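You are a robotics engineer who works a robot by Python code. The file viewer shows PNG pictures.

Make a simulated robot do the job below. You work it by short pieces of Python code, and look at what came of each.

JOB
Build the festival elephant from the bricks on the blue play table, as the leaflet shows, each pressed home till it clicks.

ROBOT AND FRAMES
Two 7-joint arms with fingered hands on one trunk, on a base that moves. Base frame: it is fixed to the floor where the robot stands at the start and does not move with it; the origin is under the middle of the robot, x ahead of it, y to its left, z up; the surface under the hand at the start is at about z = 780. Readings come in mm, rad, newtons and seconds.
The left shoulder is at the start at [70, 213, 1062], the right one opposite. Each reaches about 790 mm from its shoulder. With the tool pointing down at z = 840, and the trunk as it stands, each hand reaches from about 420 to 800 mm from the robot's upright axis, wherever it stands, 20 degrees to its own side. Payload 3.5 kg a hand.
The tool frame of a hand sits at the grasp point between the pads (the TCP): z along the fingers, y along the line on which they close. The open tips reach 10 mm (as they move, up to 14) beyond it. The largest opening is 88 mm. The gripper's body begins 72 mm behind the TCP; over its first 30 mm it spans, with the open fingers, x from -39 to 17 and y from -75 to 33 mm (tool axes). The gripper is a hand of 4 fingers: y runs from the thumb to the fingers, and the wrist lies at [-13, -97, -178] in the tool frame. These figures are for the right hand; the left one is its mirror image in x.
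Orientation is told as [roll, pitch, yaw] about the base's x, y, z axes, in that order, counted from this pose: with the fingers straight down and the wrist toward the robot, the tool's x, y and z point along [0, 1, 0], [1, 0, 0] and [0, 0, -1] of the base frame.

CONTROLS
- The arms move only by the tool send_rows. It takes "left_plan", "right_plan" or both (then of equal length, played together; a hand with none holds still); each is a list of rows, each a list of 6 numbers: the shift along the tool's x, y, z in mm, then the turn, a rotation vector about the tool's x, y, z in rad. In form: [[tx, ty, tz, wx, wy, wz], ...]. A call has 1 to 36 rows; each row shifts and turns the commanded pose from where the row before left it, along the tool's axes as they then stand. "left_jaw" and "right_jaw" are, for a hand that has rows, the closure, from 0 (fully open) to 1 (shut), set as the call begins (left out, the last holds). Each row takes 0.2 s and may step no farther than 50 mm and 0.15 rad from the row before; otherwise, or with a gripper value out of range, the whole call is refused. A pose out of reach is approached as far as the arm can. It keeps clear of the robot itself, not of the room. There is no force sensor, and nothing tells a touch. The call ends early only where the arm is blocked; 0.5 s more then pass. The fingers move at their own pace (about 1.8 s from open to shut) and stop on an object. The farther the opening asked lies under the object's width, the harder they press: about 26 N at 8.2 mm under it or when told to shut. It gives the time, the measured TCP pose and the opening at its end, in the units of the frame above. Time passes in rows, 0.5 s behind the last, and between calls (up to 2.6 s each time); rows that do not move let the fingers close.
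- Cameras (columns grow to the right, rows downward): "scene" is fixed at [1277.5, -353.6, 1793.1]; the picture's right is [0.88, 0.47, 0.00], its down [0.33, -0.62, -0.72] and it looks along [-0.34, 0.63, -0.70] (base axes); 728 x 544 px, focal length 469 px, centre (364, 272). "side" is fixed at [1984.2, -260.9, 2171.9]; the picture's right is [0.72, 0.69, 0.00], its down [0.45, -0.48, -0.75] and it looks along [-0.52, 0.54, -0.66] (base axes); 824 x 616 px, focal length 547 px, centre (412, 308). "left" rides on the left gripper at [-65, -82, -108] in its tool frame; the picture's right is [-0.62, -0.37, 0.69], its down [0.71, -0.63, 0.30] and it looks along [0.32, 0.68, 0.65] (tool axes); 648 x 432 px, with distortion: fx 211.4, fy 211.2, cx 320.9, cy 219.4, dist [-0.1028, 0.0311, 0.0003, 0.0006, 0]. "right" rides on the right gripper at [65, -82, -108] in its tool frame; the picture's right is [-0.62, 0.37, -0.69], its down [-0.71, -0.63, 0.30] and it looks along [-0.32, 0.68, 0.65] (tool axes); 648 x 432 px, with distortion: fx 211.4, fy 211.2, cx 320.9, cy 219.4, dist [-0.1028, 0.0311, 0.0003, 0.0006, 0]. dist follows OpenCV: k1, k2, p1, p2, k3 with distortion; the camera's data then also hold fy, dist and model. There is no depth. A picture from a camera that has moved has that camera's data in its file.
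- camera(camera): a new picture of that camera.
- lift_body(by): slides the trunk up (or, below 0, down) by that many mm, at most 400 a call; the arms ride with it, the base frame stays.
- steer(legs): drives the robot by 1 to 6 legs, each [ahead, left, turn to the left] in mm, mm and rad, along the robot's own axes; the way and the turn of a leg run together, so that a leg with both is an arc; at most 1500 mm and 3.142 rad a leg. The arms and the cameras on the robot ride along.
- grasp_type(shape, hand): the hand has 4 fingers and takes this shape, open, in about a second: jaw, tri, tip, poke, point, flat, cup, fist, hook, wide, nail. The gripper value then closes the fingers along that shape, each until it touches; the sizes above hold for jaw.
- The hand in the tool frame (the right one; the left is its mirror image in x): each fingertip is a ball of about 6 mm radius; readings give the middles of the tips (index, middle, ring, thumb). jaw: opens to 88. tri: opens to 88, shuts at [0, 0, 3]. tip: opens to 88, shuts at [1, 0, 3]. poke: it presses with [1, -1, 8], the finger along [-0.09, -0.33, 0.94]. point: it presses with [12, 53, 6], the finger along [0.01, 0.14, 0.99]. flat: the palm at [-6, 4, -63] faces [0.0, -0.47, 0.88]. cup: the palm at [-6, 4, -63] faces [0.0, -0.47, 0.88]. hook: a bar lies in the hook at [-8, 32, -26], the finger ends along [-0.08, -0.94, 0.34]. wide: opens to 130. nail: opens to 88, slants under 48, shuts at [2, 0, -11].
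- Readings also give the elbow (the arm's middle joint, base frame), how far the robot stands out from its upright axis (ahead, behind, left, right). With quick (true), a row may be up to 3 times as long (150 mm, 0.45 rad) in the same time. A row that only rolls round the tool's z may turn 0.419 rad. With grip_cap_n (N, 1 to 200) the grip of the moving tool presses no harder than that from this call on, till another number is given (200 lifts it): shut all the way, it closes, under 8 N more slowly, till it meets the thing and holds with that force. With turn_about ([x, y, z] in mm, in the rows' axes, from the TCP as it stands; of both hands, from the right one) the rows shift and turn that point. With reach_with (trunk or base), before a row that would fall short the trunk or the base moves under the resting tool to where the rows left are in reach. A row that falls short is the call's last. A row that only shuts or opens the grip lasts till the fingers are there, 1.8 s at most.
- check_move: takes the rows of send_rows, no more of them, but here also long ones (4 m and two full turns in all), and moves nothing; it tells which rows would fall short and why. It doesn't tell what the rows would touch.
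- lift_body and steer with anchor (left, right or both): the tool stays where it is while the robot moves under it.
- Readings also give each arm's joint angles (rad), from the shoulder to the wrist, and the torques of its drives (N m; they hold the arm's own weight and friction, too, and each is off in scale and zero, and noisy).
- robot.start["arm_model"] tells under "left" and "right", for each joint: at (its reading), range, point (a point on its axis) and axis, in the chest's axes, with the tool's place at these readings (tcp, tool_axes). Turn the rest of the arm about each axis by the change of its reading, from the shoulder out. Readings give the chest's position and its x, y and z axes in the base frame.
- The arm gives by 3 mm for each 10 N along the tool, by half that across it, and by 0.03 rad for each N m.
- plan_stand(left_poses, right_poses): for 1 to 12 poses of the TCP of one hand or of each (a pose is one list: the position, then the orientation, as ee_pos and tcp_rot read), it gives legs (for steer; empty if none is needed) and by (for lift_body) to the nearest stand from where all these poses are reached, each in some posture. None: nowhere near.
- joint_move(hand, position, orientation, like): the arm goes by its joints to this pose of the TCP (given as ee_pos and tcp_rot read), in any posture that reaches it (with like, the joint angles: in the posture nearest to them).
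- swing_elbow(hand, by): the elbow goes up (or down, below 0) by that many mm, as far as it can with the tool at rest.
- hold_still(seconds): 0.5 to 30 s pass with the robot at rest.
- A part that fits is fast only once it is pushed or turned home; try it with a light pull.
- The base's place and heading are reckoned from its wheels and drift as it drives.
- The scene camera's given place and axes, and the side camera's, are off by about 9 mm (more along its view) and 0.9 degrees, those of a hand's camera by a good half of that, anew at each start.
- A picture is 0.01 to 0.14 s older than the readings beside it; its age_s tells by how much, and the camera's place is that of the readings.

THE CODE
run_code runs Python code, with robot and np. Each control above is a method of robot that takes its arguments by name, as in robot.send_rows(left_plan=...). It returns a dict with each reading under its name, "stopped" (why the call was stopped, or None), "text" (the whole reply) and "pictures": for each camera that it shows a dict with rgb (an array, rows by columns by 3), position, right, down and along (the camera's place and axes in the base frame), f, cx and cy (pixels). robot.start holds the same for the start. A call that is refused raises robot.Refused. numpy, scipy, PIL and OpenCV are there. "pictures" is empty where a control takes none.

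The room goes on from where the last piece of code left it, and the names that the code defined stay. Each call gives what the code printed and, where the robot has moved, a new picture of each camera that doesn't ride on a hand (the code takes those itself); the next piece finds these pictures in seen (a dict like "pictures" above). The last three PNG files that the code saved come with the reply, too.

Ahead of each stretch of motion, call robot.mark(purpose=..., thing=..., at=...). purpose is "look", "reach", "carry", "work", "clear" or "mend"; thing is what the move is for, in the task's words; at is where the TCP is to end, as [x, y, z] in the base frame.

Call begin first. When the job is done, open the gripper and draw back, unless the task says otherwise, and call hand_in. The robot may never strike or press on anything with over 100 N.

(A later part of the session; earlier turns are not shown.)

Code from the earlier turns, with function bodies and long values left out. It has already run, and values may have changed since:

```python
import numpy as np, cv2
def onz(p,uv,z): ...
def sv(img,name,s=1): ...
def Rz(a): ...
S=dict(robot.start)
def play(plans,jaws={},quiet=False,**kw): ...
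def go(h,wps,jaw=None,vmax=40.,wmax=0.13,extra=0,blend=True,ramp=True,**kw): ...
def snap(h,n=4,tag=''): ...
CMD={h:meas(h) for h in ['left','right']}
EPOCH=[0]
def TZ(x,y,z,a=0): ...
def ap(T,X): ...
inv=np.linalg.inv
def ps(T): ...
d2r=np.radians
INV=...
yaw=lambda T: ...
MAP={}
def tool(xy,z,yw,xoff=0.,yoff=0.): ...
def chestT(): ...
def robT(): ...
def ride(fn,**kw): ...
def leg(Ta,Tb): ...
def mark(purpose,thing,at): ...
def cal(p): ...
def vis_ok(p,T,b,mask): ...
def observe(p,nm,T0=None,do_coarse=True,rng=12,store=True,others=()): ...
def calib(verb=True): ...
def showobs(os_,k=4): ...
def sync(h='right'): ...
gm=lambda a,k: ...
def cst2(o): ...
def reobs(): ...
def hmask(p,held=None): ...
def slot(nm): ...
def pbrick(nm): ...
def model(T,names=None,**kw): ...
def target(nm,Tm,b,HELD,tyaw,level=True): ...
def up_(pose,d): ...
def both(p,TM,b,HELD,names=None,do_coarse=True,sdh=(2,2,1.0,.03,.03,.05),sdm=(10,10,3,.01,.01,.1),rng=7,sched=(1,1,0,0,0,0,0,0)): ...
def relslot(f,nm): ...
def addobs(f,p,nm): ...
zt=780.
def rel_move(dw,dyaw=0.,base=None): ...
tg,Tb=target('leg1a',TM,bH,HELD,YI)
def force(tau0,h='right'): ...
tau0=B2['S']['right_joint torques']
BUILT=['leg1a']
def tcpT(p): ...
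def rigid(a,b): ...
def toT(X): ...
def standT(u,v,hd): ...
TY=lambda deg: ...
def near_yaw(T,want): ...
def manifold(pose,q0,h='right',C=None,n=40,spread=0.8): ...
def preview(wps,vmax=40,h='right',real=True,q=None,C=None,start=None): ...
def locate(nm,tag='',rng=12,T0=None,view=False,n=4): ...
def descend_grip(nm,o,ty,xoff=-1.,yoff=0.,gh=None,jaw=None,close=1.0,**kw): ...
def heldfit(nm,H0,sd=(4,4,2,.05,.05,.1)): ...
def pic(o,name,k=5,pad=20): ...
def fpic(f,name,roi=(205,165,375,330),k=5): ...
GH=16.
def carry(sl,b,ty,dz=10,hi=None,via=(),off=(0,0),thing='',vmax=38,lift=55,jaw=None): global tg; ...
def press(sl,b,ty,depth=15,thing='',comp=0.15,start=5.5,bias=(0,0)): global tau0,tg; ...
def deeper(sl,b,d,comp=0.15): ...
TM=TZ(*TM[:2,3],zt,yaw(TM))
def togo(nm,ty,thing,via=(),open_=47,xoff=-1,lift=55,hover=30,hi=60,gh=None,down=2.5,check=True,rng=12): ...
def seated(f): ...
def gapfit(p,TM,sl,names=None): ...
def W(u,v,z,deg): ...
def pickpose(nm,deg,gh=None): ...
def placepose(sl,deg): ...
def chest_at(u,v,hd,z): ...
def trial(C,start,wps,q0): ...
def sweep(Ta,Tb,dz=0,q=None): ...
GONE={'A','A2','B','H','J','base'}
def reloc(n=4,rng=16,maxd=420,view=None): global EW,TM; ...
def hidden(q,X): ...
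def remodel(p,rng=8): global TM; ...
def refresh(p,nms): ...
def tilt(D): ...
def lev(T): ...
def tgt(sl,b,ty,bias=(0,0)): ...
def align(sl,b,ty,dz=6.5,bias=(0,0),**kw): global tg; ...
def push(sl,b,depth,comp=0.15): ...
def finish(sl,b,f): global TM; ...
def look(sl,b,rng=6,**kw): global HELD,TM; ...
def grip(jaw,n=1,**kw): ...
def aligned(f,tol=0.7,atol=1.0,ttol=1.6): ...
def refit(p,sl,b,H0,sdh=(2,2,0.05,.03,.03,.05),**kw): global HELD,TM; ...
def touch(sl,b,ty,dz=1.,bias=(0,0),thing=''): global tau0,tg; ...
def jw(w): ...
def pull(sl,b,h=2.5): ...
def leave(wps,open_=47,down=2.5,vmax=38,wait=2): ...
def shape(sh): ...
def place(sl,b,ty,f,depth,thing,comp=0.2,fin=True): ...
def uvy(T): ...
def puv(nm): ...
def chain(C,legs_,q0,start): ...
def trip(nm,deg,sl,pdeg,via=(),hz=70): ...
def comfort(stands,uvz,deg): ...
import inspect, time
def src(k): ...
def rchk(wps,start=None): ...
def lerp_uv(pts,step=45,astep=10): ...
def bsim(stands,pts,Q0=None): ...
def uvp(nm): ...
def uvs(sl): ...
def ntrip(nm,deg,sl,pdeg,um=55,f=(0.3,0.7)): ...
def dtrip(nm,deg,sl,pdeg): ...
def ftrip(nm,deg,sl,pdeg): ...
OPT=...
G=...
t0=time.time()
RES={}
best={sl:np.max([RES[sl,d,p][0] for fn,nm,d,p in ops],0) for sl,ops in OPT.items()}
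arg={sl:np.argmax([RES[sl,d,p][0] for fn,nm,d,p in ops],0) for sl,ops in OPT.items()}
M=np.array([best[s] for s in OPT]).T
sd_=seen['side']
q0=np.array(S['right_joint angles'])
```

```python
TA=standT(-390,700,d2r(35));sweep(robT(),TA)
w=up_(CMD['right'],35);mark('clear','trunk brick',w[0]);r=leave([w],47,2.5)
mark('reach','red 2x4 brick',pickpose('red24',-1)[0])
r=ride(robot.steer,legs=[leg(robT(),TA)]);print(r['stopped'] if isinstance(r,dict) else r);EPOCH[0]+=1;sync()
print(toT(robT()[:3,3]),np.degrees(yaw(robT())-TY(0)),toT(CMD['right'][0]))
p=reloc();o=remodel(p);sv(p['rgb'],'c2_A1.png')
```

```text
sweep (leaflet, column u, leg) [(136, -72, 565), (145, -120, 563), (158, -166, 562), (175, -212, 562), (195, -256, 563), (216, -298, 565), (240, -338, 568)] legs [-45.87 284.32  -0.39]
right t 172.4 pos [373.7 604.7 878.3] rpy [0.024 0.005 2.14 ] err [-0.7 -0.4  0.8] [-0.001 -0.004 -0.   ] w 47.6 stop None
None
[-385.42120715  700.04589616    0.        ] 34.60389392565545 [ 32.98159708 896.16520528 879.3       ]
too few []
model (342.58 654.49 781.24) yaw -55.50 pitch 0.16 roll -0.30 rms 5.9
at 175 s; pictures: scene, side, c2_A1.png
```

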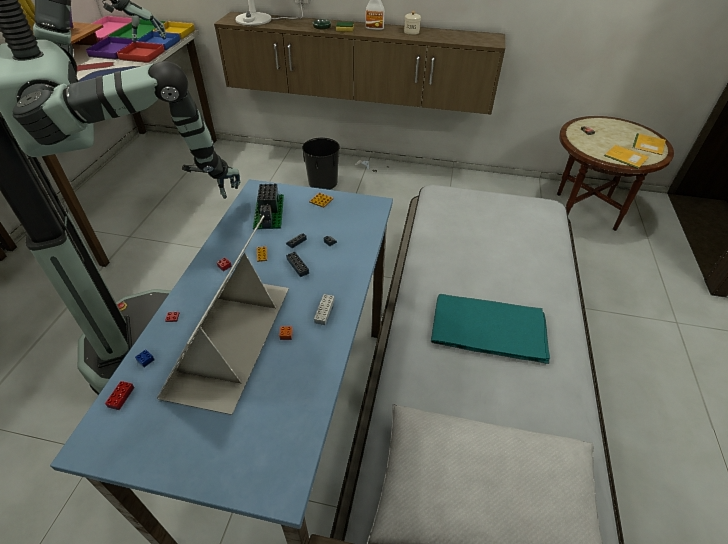

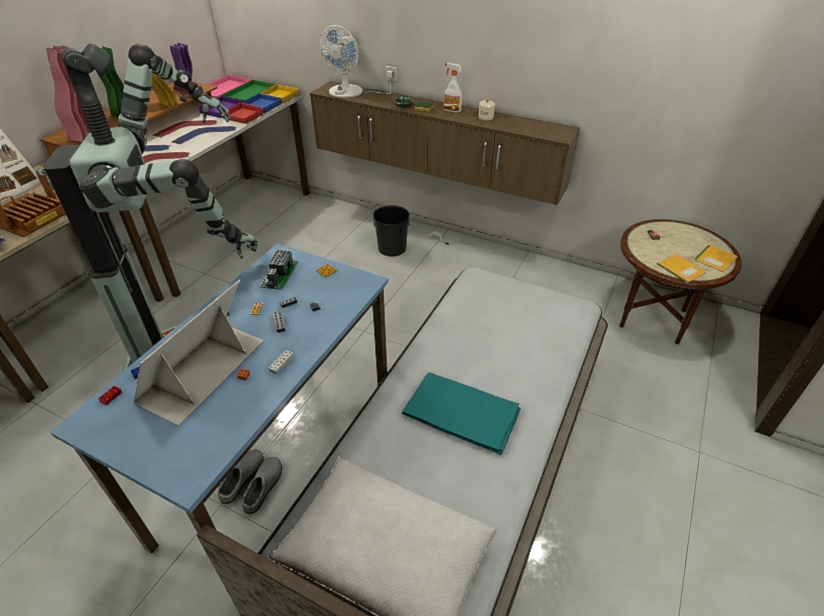

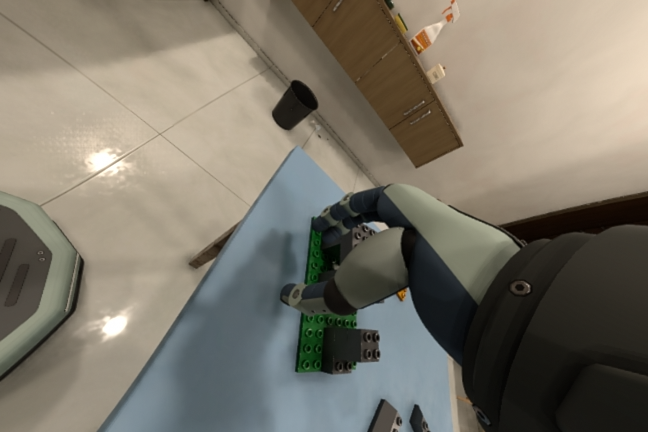

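```python
def goto(nm,deg,thing,via=(),open_=47,xoff=-1,yoff=0,hover=30,hi=60,gh=None,rng=12,vmax=38):
    g=tool(MAP[nm][:2,3],zt+(gh or GH),near_yaw(MAP[nm],TY(deg)),xoff,yoff)
    wp=list(via)+[up_(g,hi),up_(g,hover)];ss=preview(wp)
    if not ss[0].get('ok',True): print('NOT MOVING');return None
    mark('reach',thing,g[0]);r=go('right',wp,jaw=jw(open_),vmax=vmax);print(S['right_joint angles'])
    return locate(nm,rng=rng)
o=goto('red24',-1,'red 2x4 brick',via=[W(45,640,875,52)])
if o: pic(o,'c2_red24a.png')
```

```text
rows 20 e 0 leaf 55 self 75 q [ 2.11  1.64 -1.02  1.14 -0.96  0.13 -0.74] q4max 2.26 worst leaf (55, 3) lowest arm z 964
every row is in reach
right t 180.3 pos [494.9 -92.1 825.3] rpy [ 0.005 -0.001  0.303] err [-0.1  0.8 -0.7] [0.005 0.001 0.   ] w 47.9 stop None
[2.053, 1.642, -0.953, 1.141, -0.962, 0.12, -0.75]
82 red24 (496.72 -102.89 778.61) yaw 107.39 pitch -0.33 roll -0.02 rms 8.4 last 0.22
  in tool (-11.07 -1.53 46.63) yaw -0.03 pitch 0.05 roll -179.96
at 180 s; pictures: scene, side, c2_red24a.png
```

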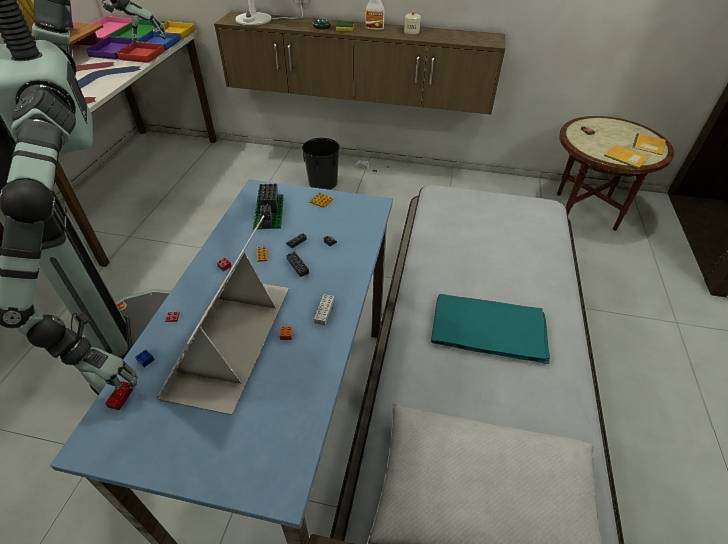

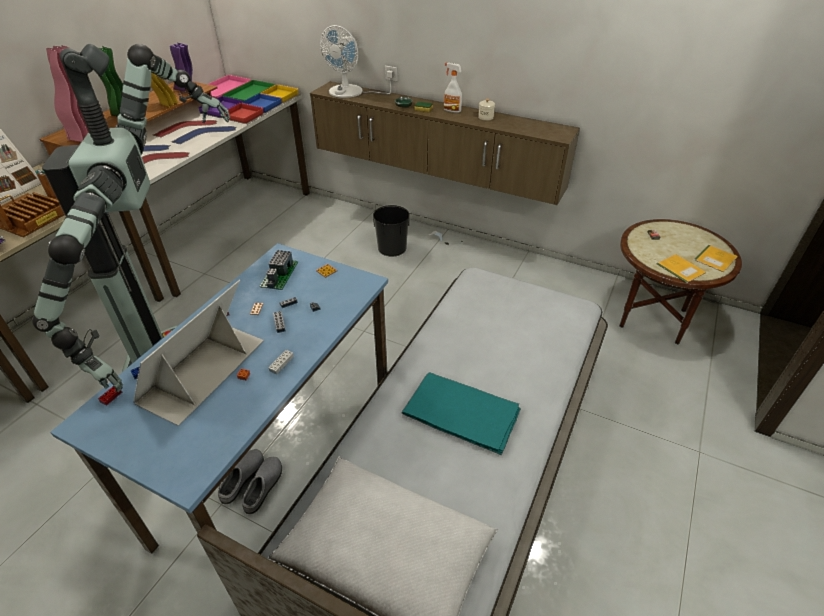

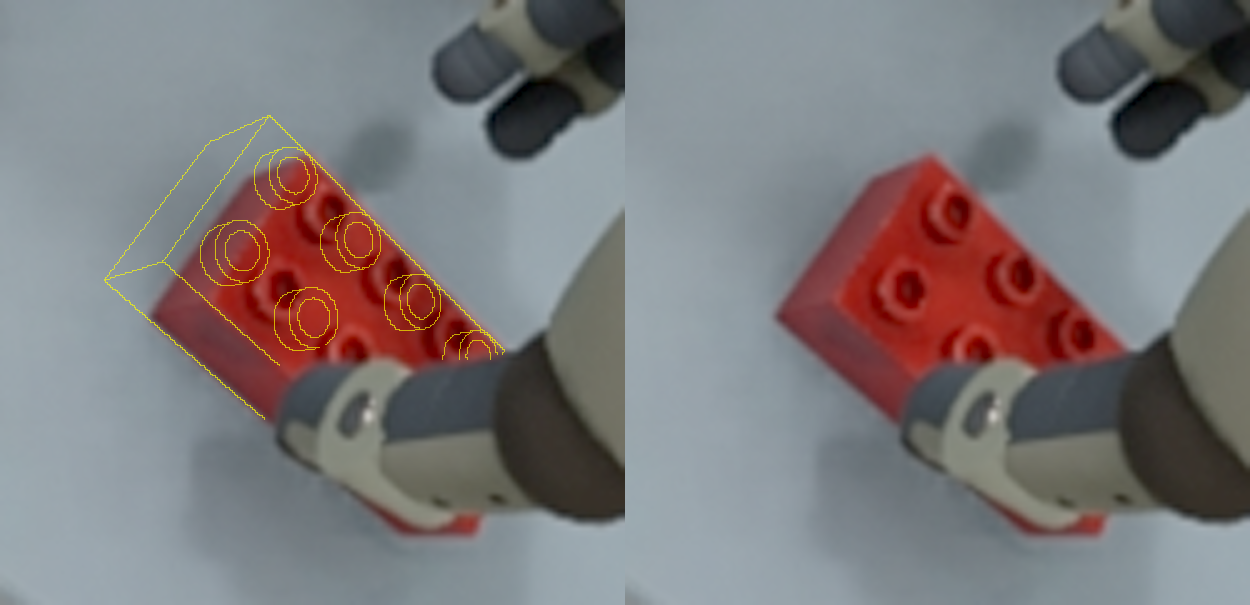

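```python
print(o.keys(), ps(o['G']['T']), ps(MAP['red24']))
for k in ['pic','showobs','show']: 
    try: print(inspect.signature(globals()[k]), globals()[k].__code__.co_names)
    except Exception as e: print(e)
p=snap('right',4,'red24b')
o2=observe(p,'red24',T0=MAP['red24'],rng=22,store=False);print(ps(inv(tcpT(p))@o2['G']['T']))
pic(o2,'c2_red24b.png')
```

```text
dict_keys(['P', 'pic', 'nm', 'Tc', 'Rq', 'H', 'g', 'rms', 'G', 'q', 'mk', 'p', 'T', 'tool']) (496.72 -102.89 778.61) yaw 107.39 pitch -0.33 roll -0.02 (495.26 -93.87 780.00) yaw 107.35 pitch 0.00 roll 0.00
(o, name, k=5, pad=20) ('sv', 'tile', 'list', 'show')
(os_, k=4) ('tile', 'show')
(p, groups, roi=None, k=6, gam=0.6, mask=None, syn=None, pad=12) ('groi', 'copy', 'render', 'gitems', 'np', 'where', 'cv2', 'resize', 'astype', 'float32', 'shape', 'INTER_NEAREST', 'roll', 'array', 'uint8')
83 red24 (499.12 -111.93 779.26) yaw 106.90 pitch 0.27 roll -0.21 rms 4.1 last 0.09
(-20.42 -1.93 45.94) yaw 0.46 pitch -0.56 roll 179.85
at 180 s; pictures: c2_red24b.png
```

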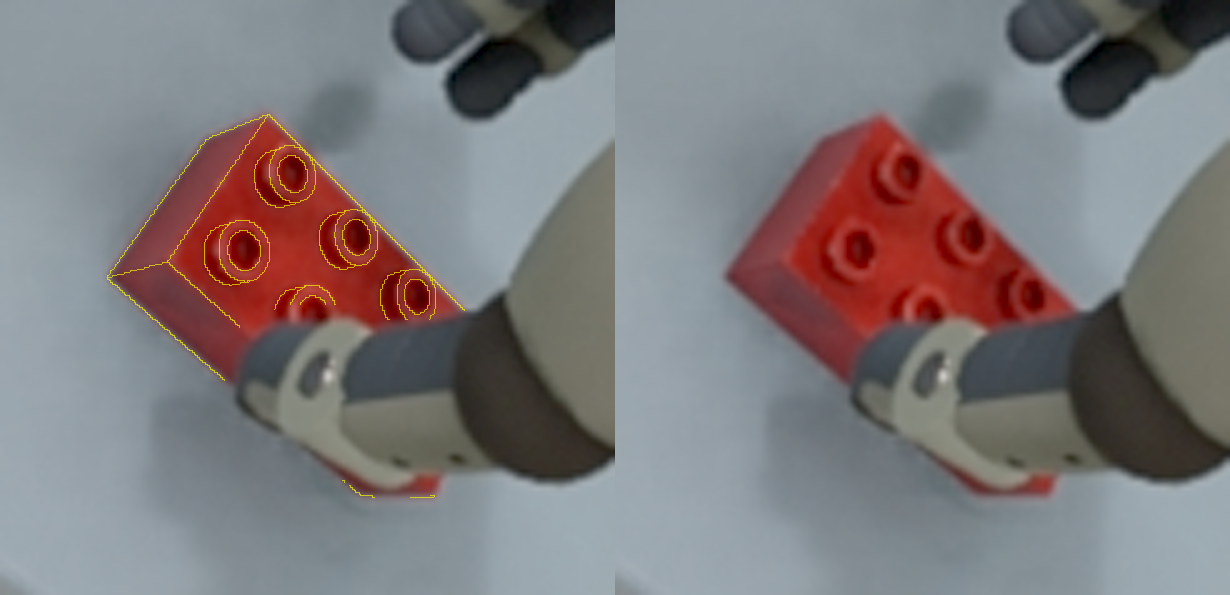

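```python
import dis
c=descend_grip.__code__;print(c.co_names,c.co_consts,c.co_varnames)
o=locate('red24',T0=o2['G']['T'],rng=3)
q=cal(p);mk=hmask(p);os_=[]
for nm in ('blue','redpl','red22'):
    print(nm,vis_ok(q,MAP[nm],INV[nm][0],mk),np.linalg.norm(MAP[nm][:3,3]-q['position']).round())
    if vis_ok(q,MAP[nm],INV[nm][0],mk)>0.6: oo=observe(p,nm,rng=24,store=False);os_.append(oo);print(ps(MAP[nm]))
sv(showobs(os_,4),'c2_near.png')
```

```text
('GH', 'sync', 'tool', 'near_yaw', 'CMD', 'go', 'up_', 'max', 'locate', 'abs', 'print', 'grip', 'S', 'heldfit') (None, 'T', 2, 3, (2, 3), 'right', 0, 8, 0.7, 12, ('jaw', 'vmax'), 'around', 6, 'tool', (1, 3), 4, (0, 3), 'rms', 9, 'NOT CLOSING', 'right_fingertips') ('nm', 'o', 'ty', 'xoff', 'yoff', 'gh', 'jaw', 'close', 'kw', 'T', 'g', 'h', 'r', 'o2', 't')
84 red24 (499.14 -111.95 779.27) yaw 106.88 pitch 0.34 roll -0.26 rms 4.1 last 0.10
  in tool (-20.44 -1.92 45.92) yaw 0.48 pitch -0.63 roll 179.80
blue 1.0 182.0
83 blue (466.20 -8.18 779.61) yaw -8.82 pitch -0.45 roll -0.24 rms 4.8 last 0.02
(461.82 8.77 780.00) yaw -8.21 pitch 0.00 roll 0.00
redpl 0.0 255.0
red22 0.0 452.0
at 180 s; pictures: c2_near.png
```

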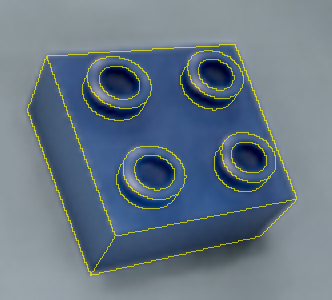

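```python
T=os_[0]['G']['T'];dd=T[:2,3]-MAP['blue'][:2,3];MAP['blue']=TZ(*T[:2,3],zt,yaw(T));MAP['redpl'][:2,3]+=dd*0.8
HELD,oh=descend_grip('red24',o,TY(-1),xoff=-1,yoff=0,gh=16,jaw=jw(47),close=1.0,n=2)
bH=INV['red24'][0];GONE.add('red24');pic(oh,'c2_red24c.png')
```

```text
right t 181.8 pos [ 498.  -111.6  796.2] rpy [-0.003 -0.004  0.294] err [-0.8 -0.6  0.9] [-0.002 -0.005 -0.001] w 47.9 stop None
85 red24 (498.28 -112.58 780.40) yaw 106.76 pitch 0.09 roll -0.43 rms 3.4 last 0.01
  in tool (-0.98 -0.08 15.80) yaw 0.08 pitch 0.08 roll 179.80
right t 183.3 pos [ 498.1 -111.8  796.3] rpy [-0.005 -0.004  0.294] err [-0.7 -0.8  1. ] [-0.004 -0.005 -0.001] w 24.8 stop None
[[6.6, 16.7, 2.7], [-7.7, 16.8, 3.2], [-21.3, -5.7, -48.9], [0.5, -21.0, 1.4]]
held (-0.77 0.18 15.51) yaw 0.34 pitch 0.13 roll -179.90 rms 3.3 [0.12 0.05 0.12]
at 183 s; pictures: scene, side, c2_red24c.png
```

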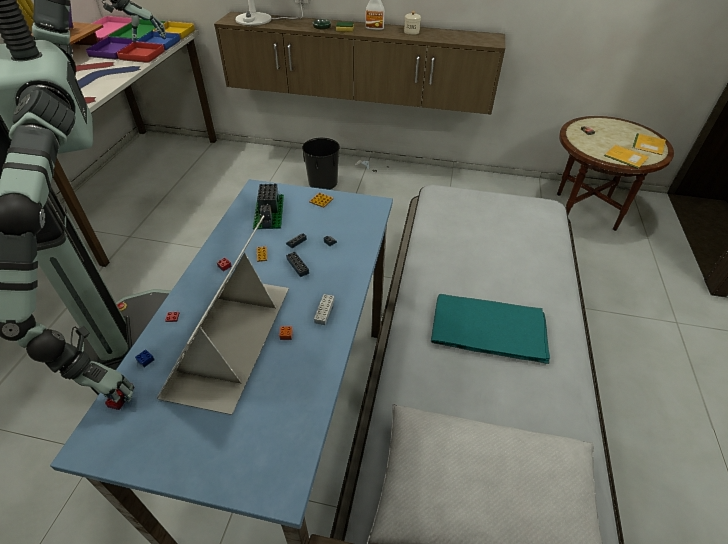

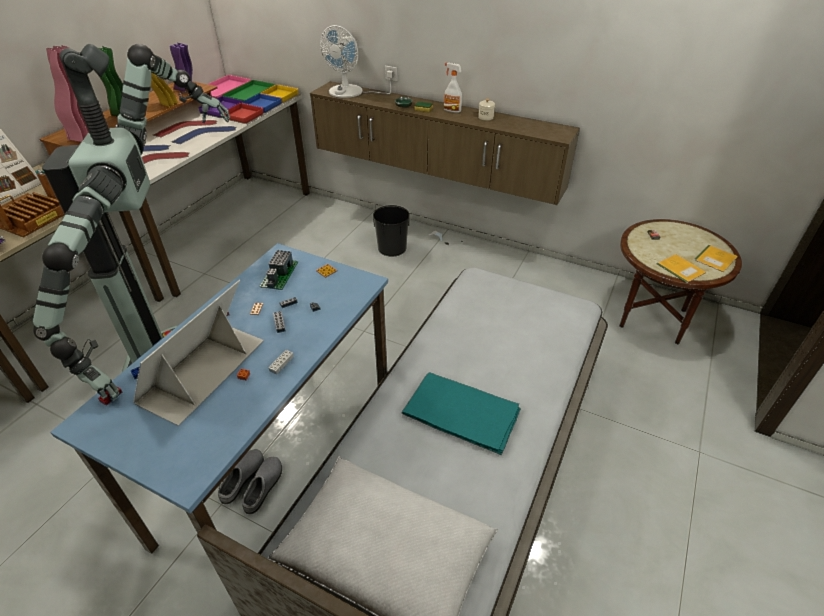

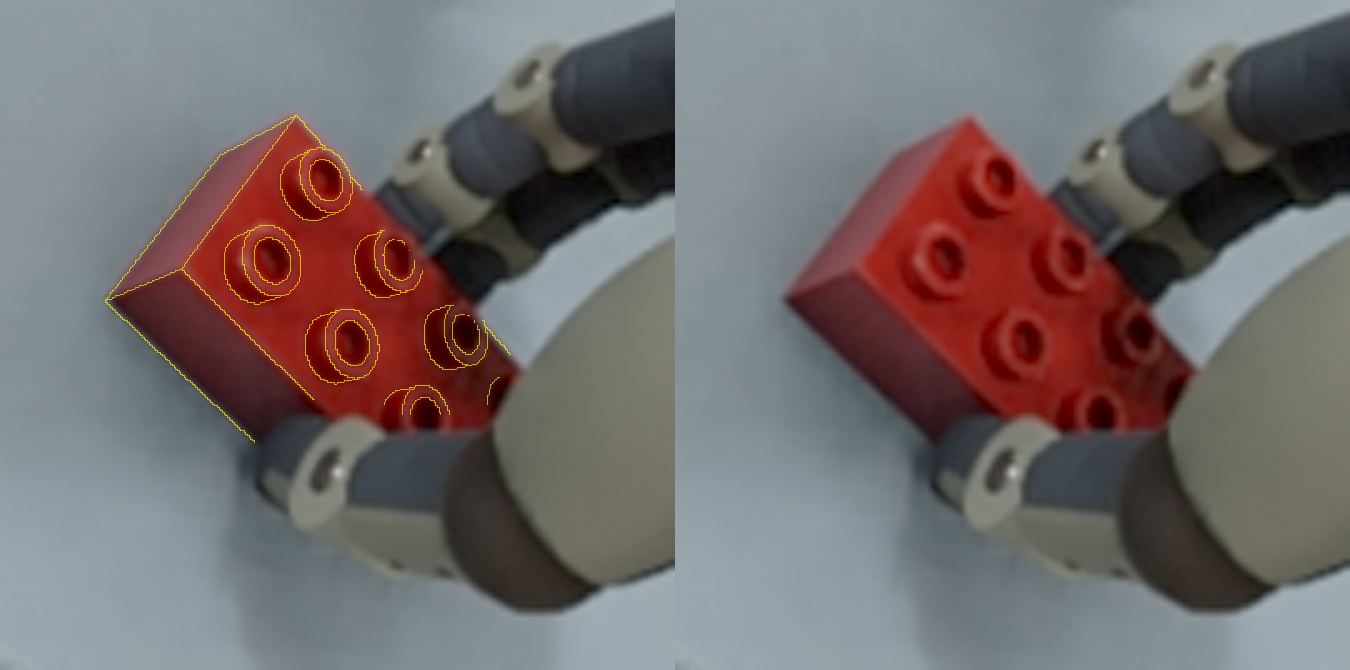

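```python
f=carry('red24',bH,TY(106),dz=12,lift=55,hi=42,via=[W(45,640,885,60)],thing='red 2x4 brick')
if f: fpic(f,'c2_red24d.png')
```

```text
rows 24 e 0 leaf 58 self 58 q [ 1.58  0.02  0.05  0.9  -0.62 -0.39 -0.95] q4max 2.24 worst leaf (71, 1) lowest arm z 988
every row is in reach
right t 189.3 pos [326.1 681.5 870.4] rpy [ 2.00e-03 -2.00e-03  2.18e+00] err [ 1.9  1.6 -0.3] [0.    0.003 0.001] w 21.4 stop None
[1.6, 0.059, 0.115, 0.946, -0.559, -0.408, -1.026]
model (342.93 657.65 780.53) yaw -55.58 pitch 0.05 roll -0.02 [0.02 0.01 0.03] rms 5.7 last 0.01
held (-1.26 -0.17 15.37) yaw -0.26 pitch 1.06 roll -179.98 [0.07 0.15 0.14]
brick vs slot: di 2.47 dj 0.81 dz 11.30 yaw 0.75 tilt i -1.15 j 0.02
at 189 s; pictures: scene, side, c2_red24d.png
```

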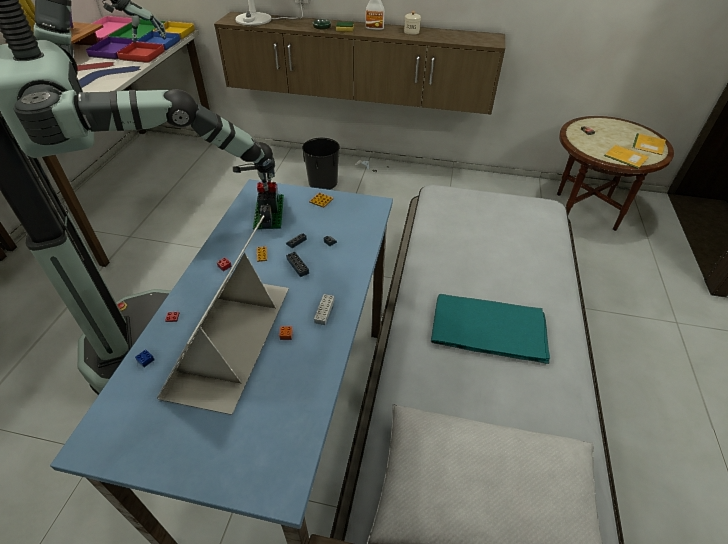

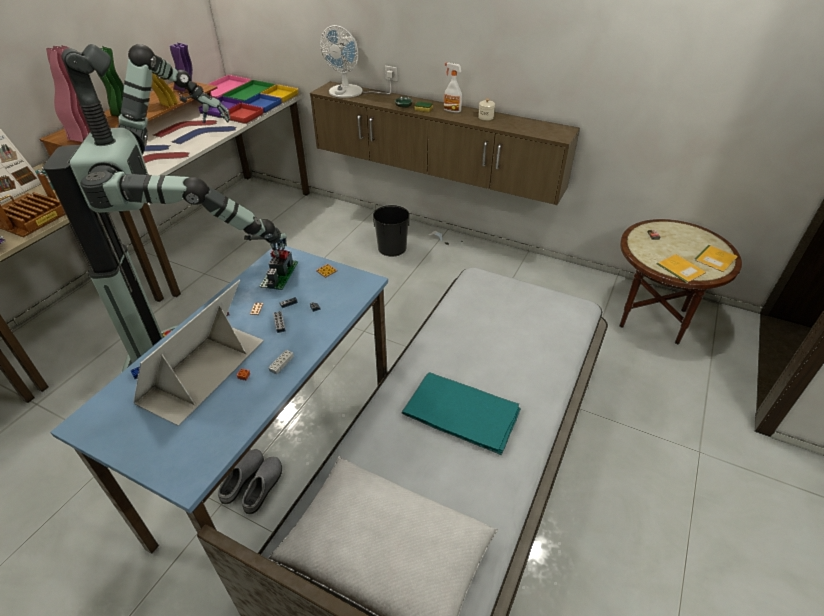

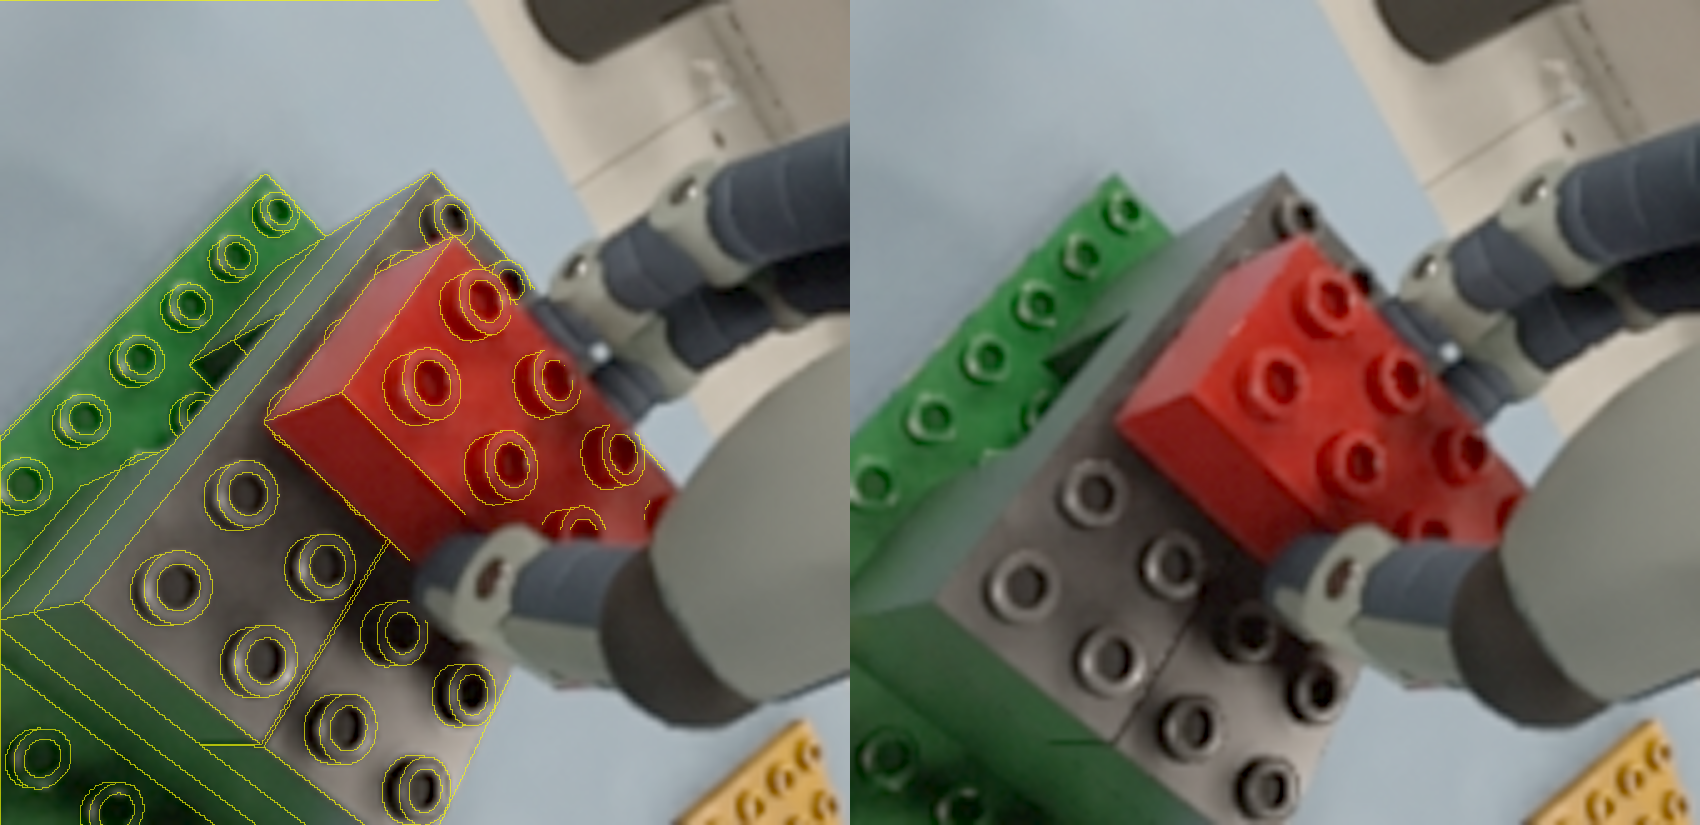

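```python
f=place('red24',bH,TY(106),f,13.5,'red 2x4 brick',comp=0.2)
fpic(f,'c2_red24e.png');print(BUILT)
```

```text
right t 190.1 pos [322.1 682.8 866.2] rpy [-1.000e-02  1.000e-03  2.164e+00] err [-1.7 -0.2  0.1] [-0.003  0.001 -0.003] w 21.4 stop None
model (342.25 657.53 780.78) yaw -55.68 pitch -0.02 roll -0.05 [0.02 0.01 0.02] rms 5.8 last 0.01
held (-1.44 -0.15 15.41) yaw -0.27 pitch 0.78 roll -179.65 [0.06 0.12 0.11]
brick vs slot: di -0.43 dj -0.86 dz 6.86 yaw -0.07 tilt i -0.17 j -0.38
right t 191.0 pos [325.1 682.9 863.4] rpy [-0.014 -0.007  2.164] err [2.  0.  3.1] [ 0.006 -0.003 -0.001] w 21.5 stop None
force in tool [ 1.8 -1.8 -8.6]
model (343.46 656.88 781.19) yaw -55.67 pitch -0.11 roll 0.04 [0.01 0.01 0.02] rms 6.0 last 0.01
held (-1.30 -0.10 15.19) yaw -0.24 pitch 1.29 roll -179.87 [0.05 0.09 0.07]
brick vs slot: di -0.11 dj 1.07 dz 3.93 yaw -0.09 tilt i -0.53 j 0.38
OFF AT TOUCH
['leg1a', 'leg2a', 'trunk0', 'trunk1', 'leg1b', 'leg2b', 'bodyN', 'bodyF', 'trunk2']
at 191 s; pictures: scene, side, c2_red24e.png
```

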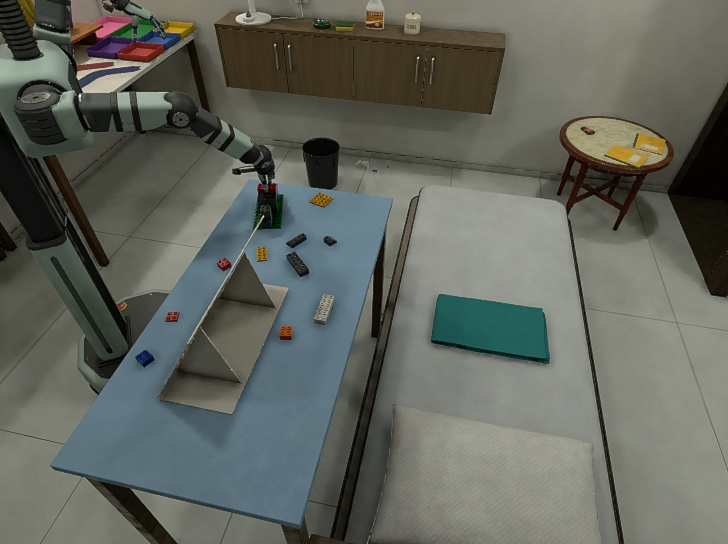

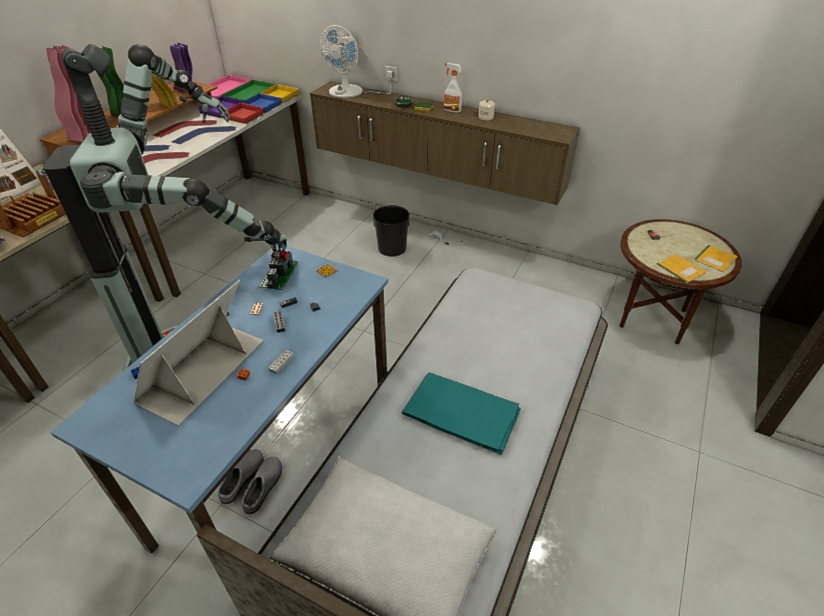

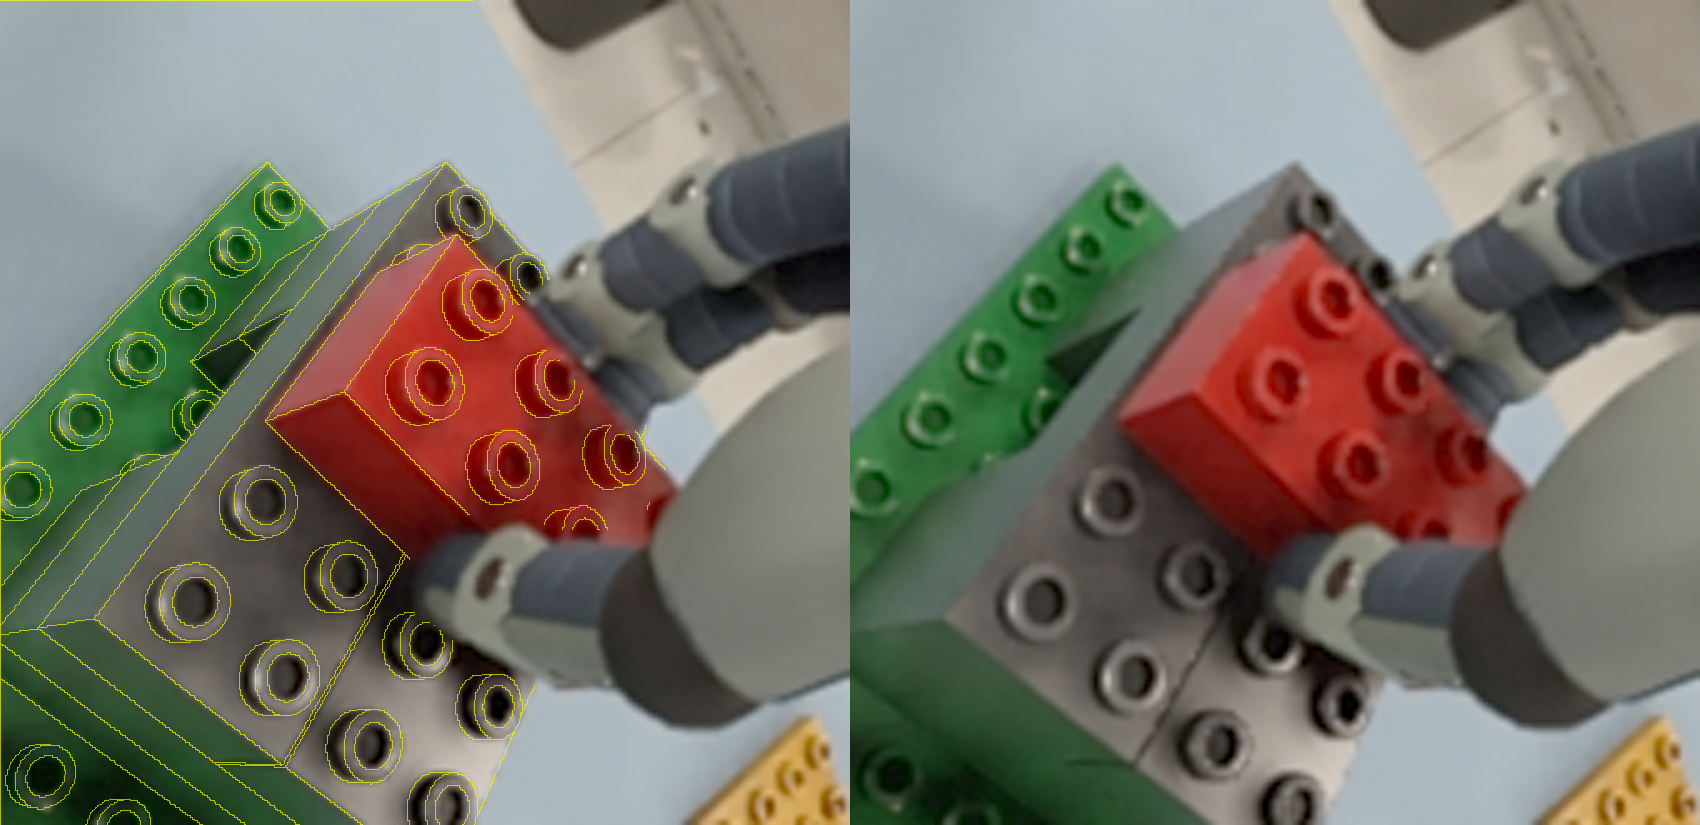

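```python
def nudge(sl,b,di,dj,dyaw=0,dz=0):
    global tg
    c=CMD['right'];d=TM[:3,:3]@[di,dj,0];R=Rz(d2r(dyaw));tg=(tg[0]+d,R@tg[1])
    r=play({'right':[(c[0]+d+[0,0,dz],R@c[1])]});print('force in tool',(tg[1].T@force(tau0)).round(1));return look(sl,b,rng=3,sdh=(3,3,0.08,.05,.05,.05))
f=nudge('red24',bH,0,-1.3)
if aligned(f,0.8,1.0):
    f=push('red24',bH,13.5,0.2);f=finish('red24',bH,f)
fpic(f,'c2_red24f.png');print(BUILT)
```

```text
right t 191.3 pos [325.  682.9 863.3] rpy [-0.014 -0.007  2.164] err [3.  0.8 3. ] [ 0.006 -0.003 -0.001] w 21.2 stop None
force in tool [-0.1 -1.3 -8. ]
model (343.44 656.85 781.25) yaw -55.64 pitch -0.14 roll 0.05 [0.01 0.01 0.02] rms 5.9 last 0.01
held (-1.36 -0.07 15.16) yaw -0.29 pitch 1.28 roll -179.89 [0.05 0.09 0.07]
brick vs slot: di -0.18 dj 1.12 dz 3.81 yaw -0.08 tilt i -0.53 j 0.42
['leg1a', 'leg2a', 'trunk0', 'trunk1', 'leg1b', 'leg2b', 'bodyN', 'bodyF', 'trunk2']
at 191 s; pictures: scene, side, c2_red24f.png
```

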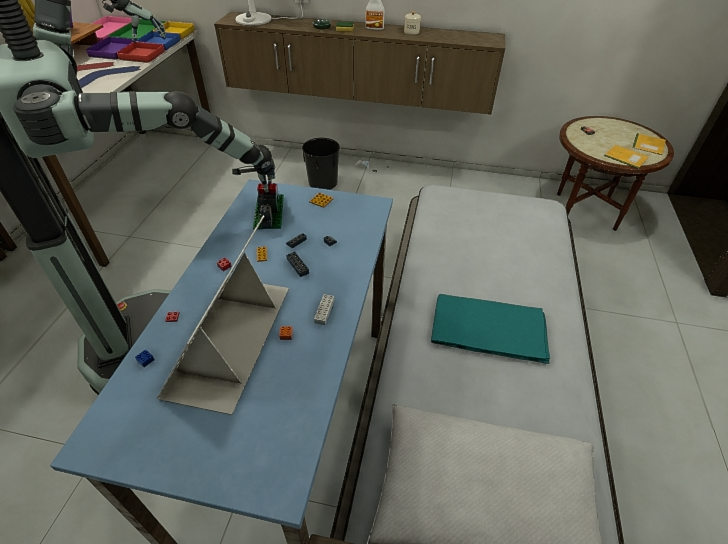

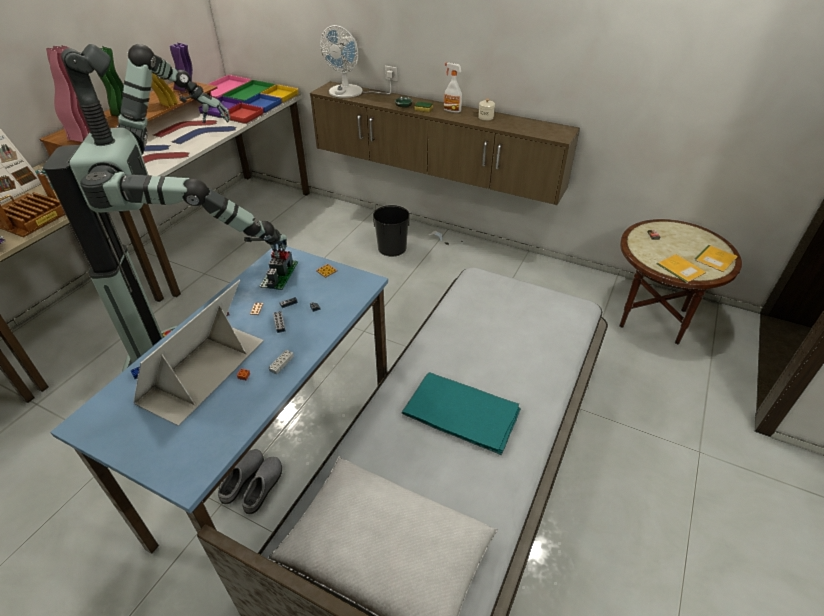

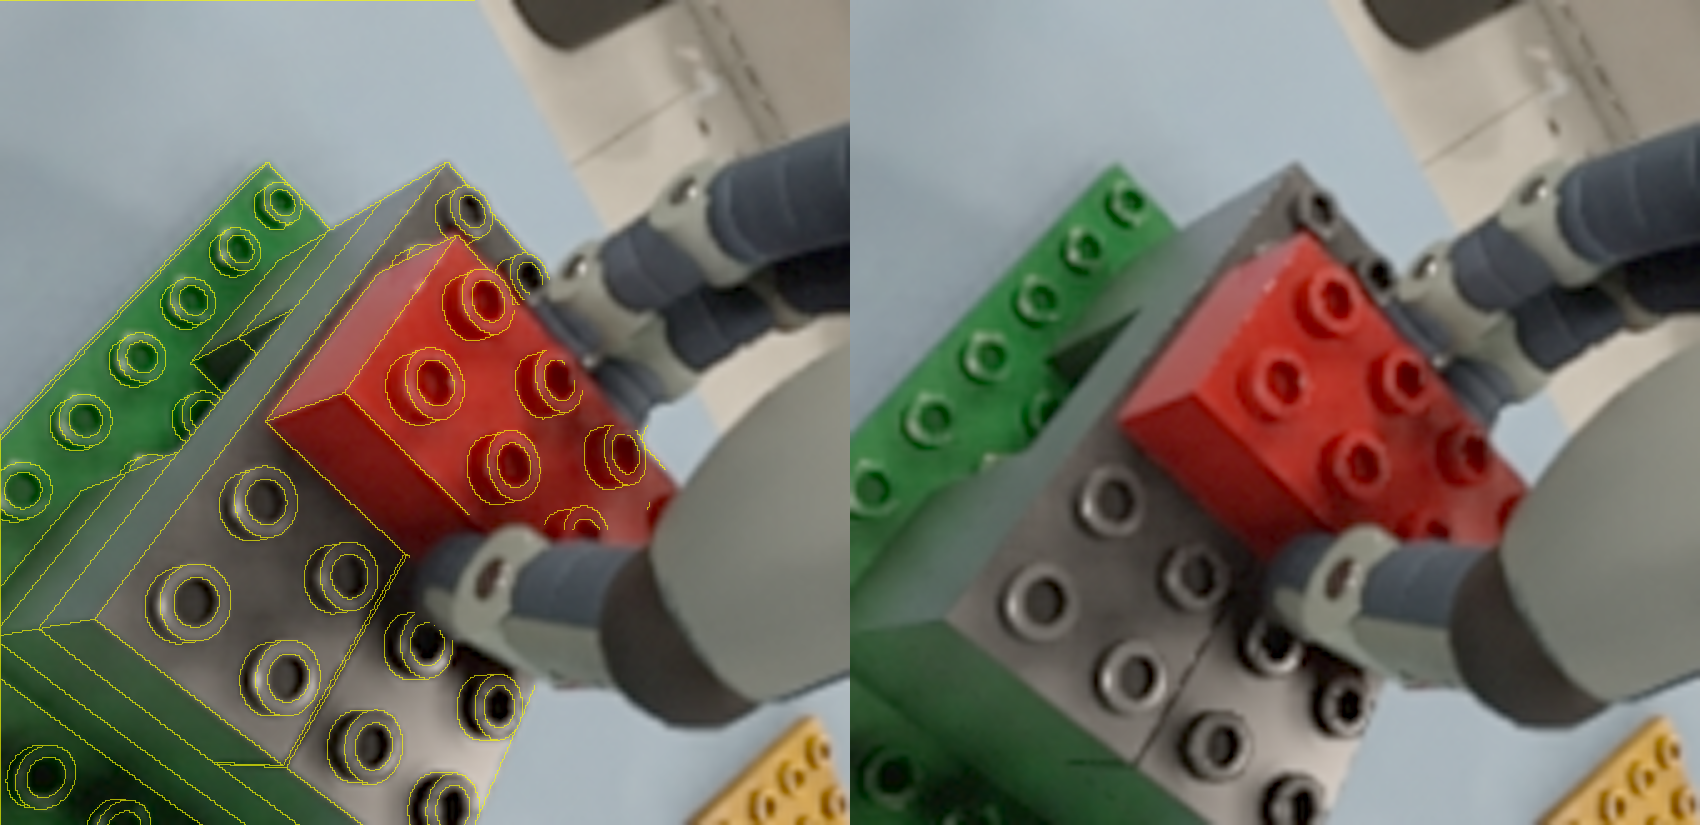

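```python
f=nudge('red24',bH,0,0,dz=2.2)
```

```text
right t 191.8 pos [324.6 682.9 862.3] rpy [-0.011 -0.007  2.163] err [ 2.6  0.8 -0.2] [ 0.004 -0.    -0.002] w 21.2 stop None
force in tool [-0.3  0.6 -2.3]
model (343.76 657.35 780.40) yaw -55.87 pitch -0.02 roll -0.05 [0.01 0.01 0.02] rms 6.0 last 0.01
held (-1.44 -0.06 15.18) yaw -0.34 pitch 0.75 roll 179.78 [0.06 0.1  0.07]
brick vs slot: di -0.32 dj 0.01 dz 3.57 yaw 0.15 tilt i -0.07 j 0.63
at 192 s; pictures: scene, side
```

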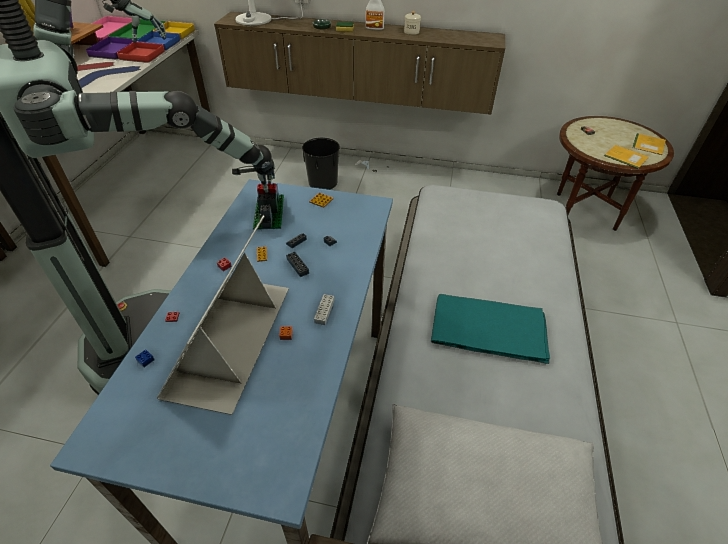

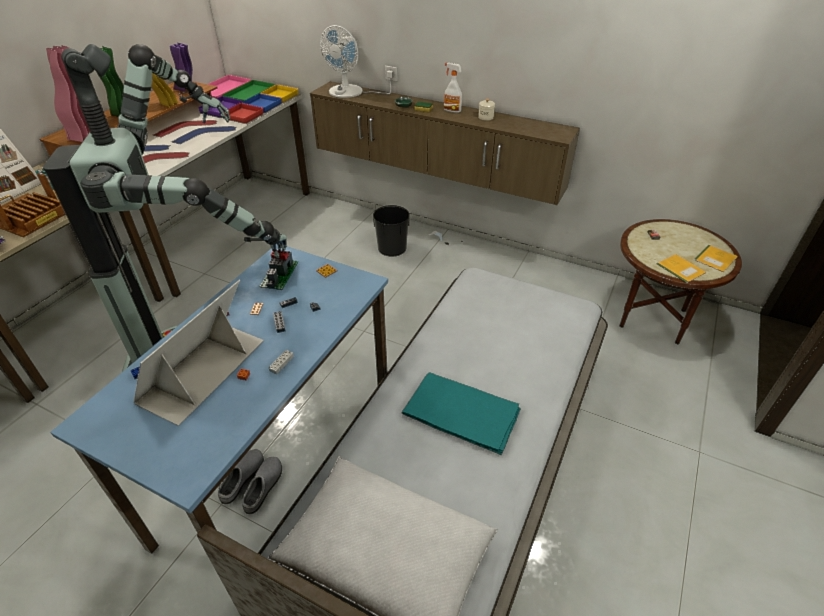

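```python
f=push('red24',bH,13.5,0.2);f=finish('red24',bH,f)
fpic(f,'c2_red24g.png');print(BUILT)
```

```text
right t 193.1 pos [325.  683.9 856.4] rpy [-0.017 -0.016  2.167] err [ 1.1  4.5 10.6] [ 0.015 -0.     0.002] w 21.5 stop None
force in tool [  4.6  -3.5 -30. ]
model (344.20 657.78 779.79) yaw -55.84 pitch 0.01 roll -0.02 [0.01 0.01 0.02] rms 5.9 last 0.02
held (-0.91 -0.79 13.36) yaw -0.24 pitch 1.41 roll -179.93 [0.06 0.17 0.14]
brick vs slot: di -0.23 dj -0.10 dz 0.08 yaw 0.25 tilt i -0.42 j 0.83
gap of red24: 0.20 mm, tilt -0.10 0.66
right t 194.2 pos [323.8 681.  861.8] rpy [-0.01  -0.006  2.164] err [ 1.8 -1.1 -0. ] [ 0.003 -0.    -0.001] w 21.4 stop None
model (343.28 655.36 783.48) yaw -55.99 pitch 0.22 roll 0.27 [0.01 0.01 0.02] rms 5.8 last 0.03
held (-1.30 -0.43 15.11) yaw -0.36 pitch 0.72 roll 179.18 [0.07 0.19 0.16]
brick vs slot: di -0.45 dj -0.06 dz -0.07 yaw 0.34 tilt i -0.42 j 0.94
plate lifted by 3.8
gap of red24: 0.16 mm, tilt -0.12 0.56
built 10
['leg1a', 'leg2a', 'trunk0', 'trunk1', 'leg1b', 'leg2b', 'bodyN', 'bodyF', 'trunk2', 'red24']
at 194 s; pictures: scene, side, c2_red24g.png
```

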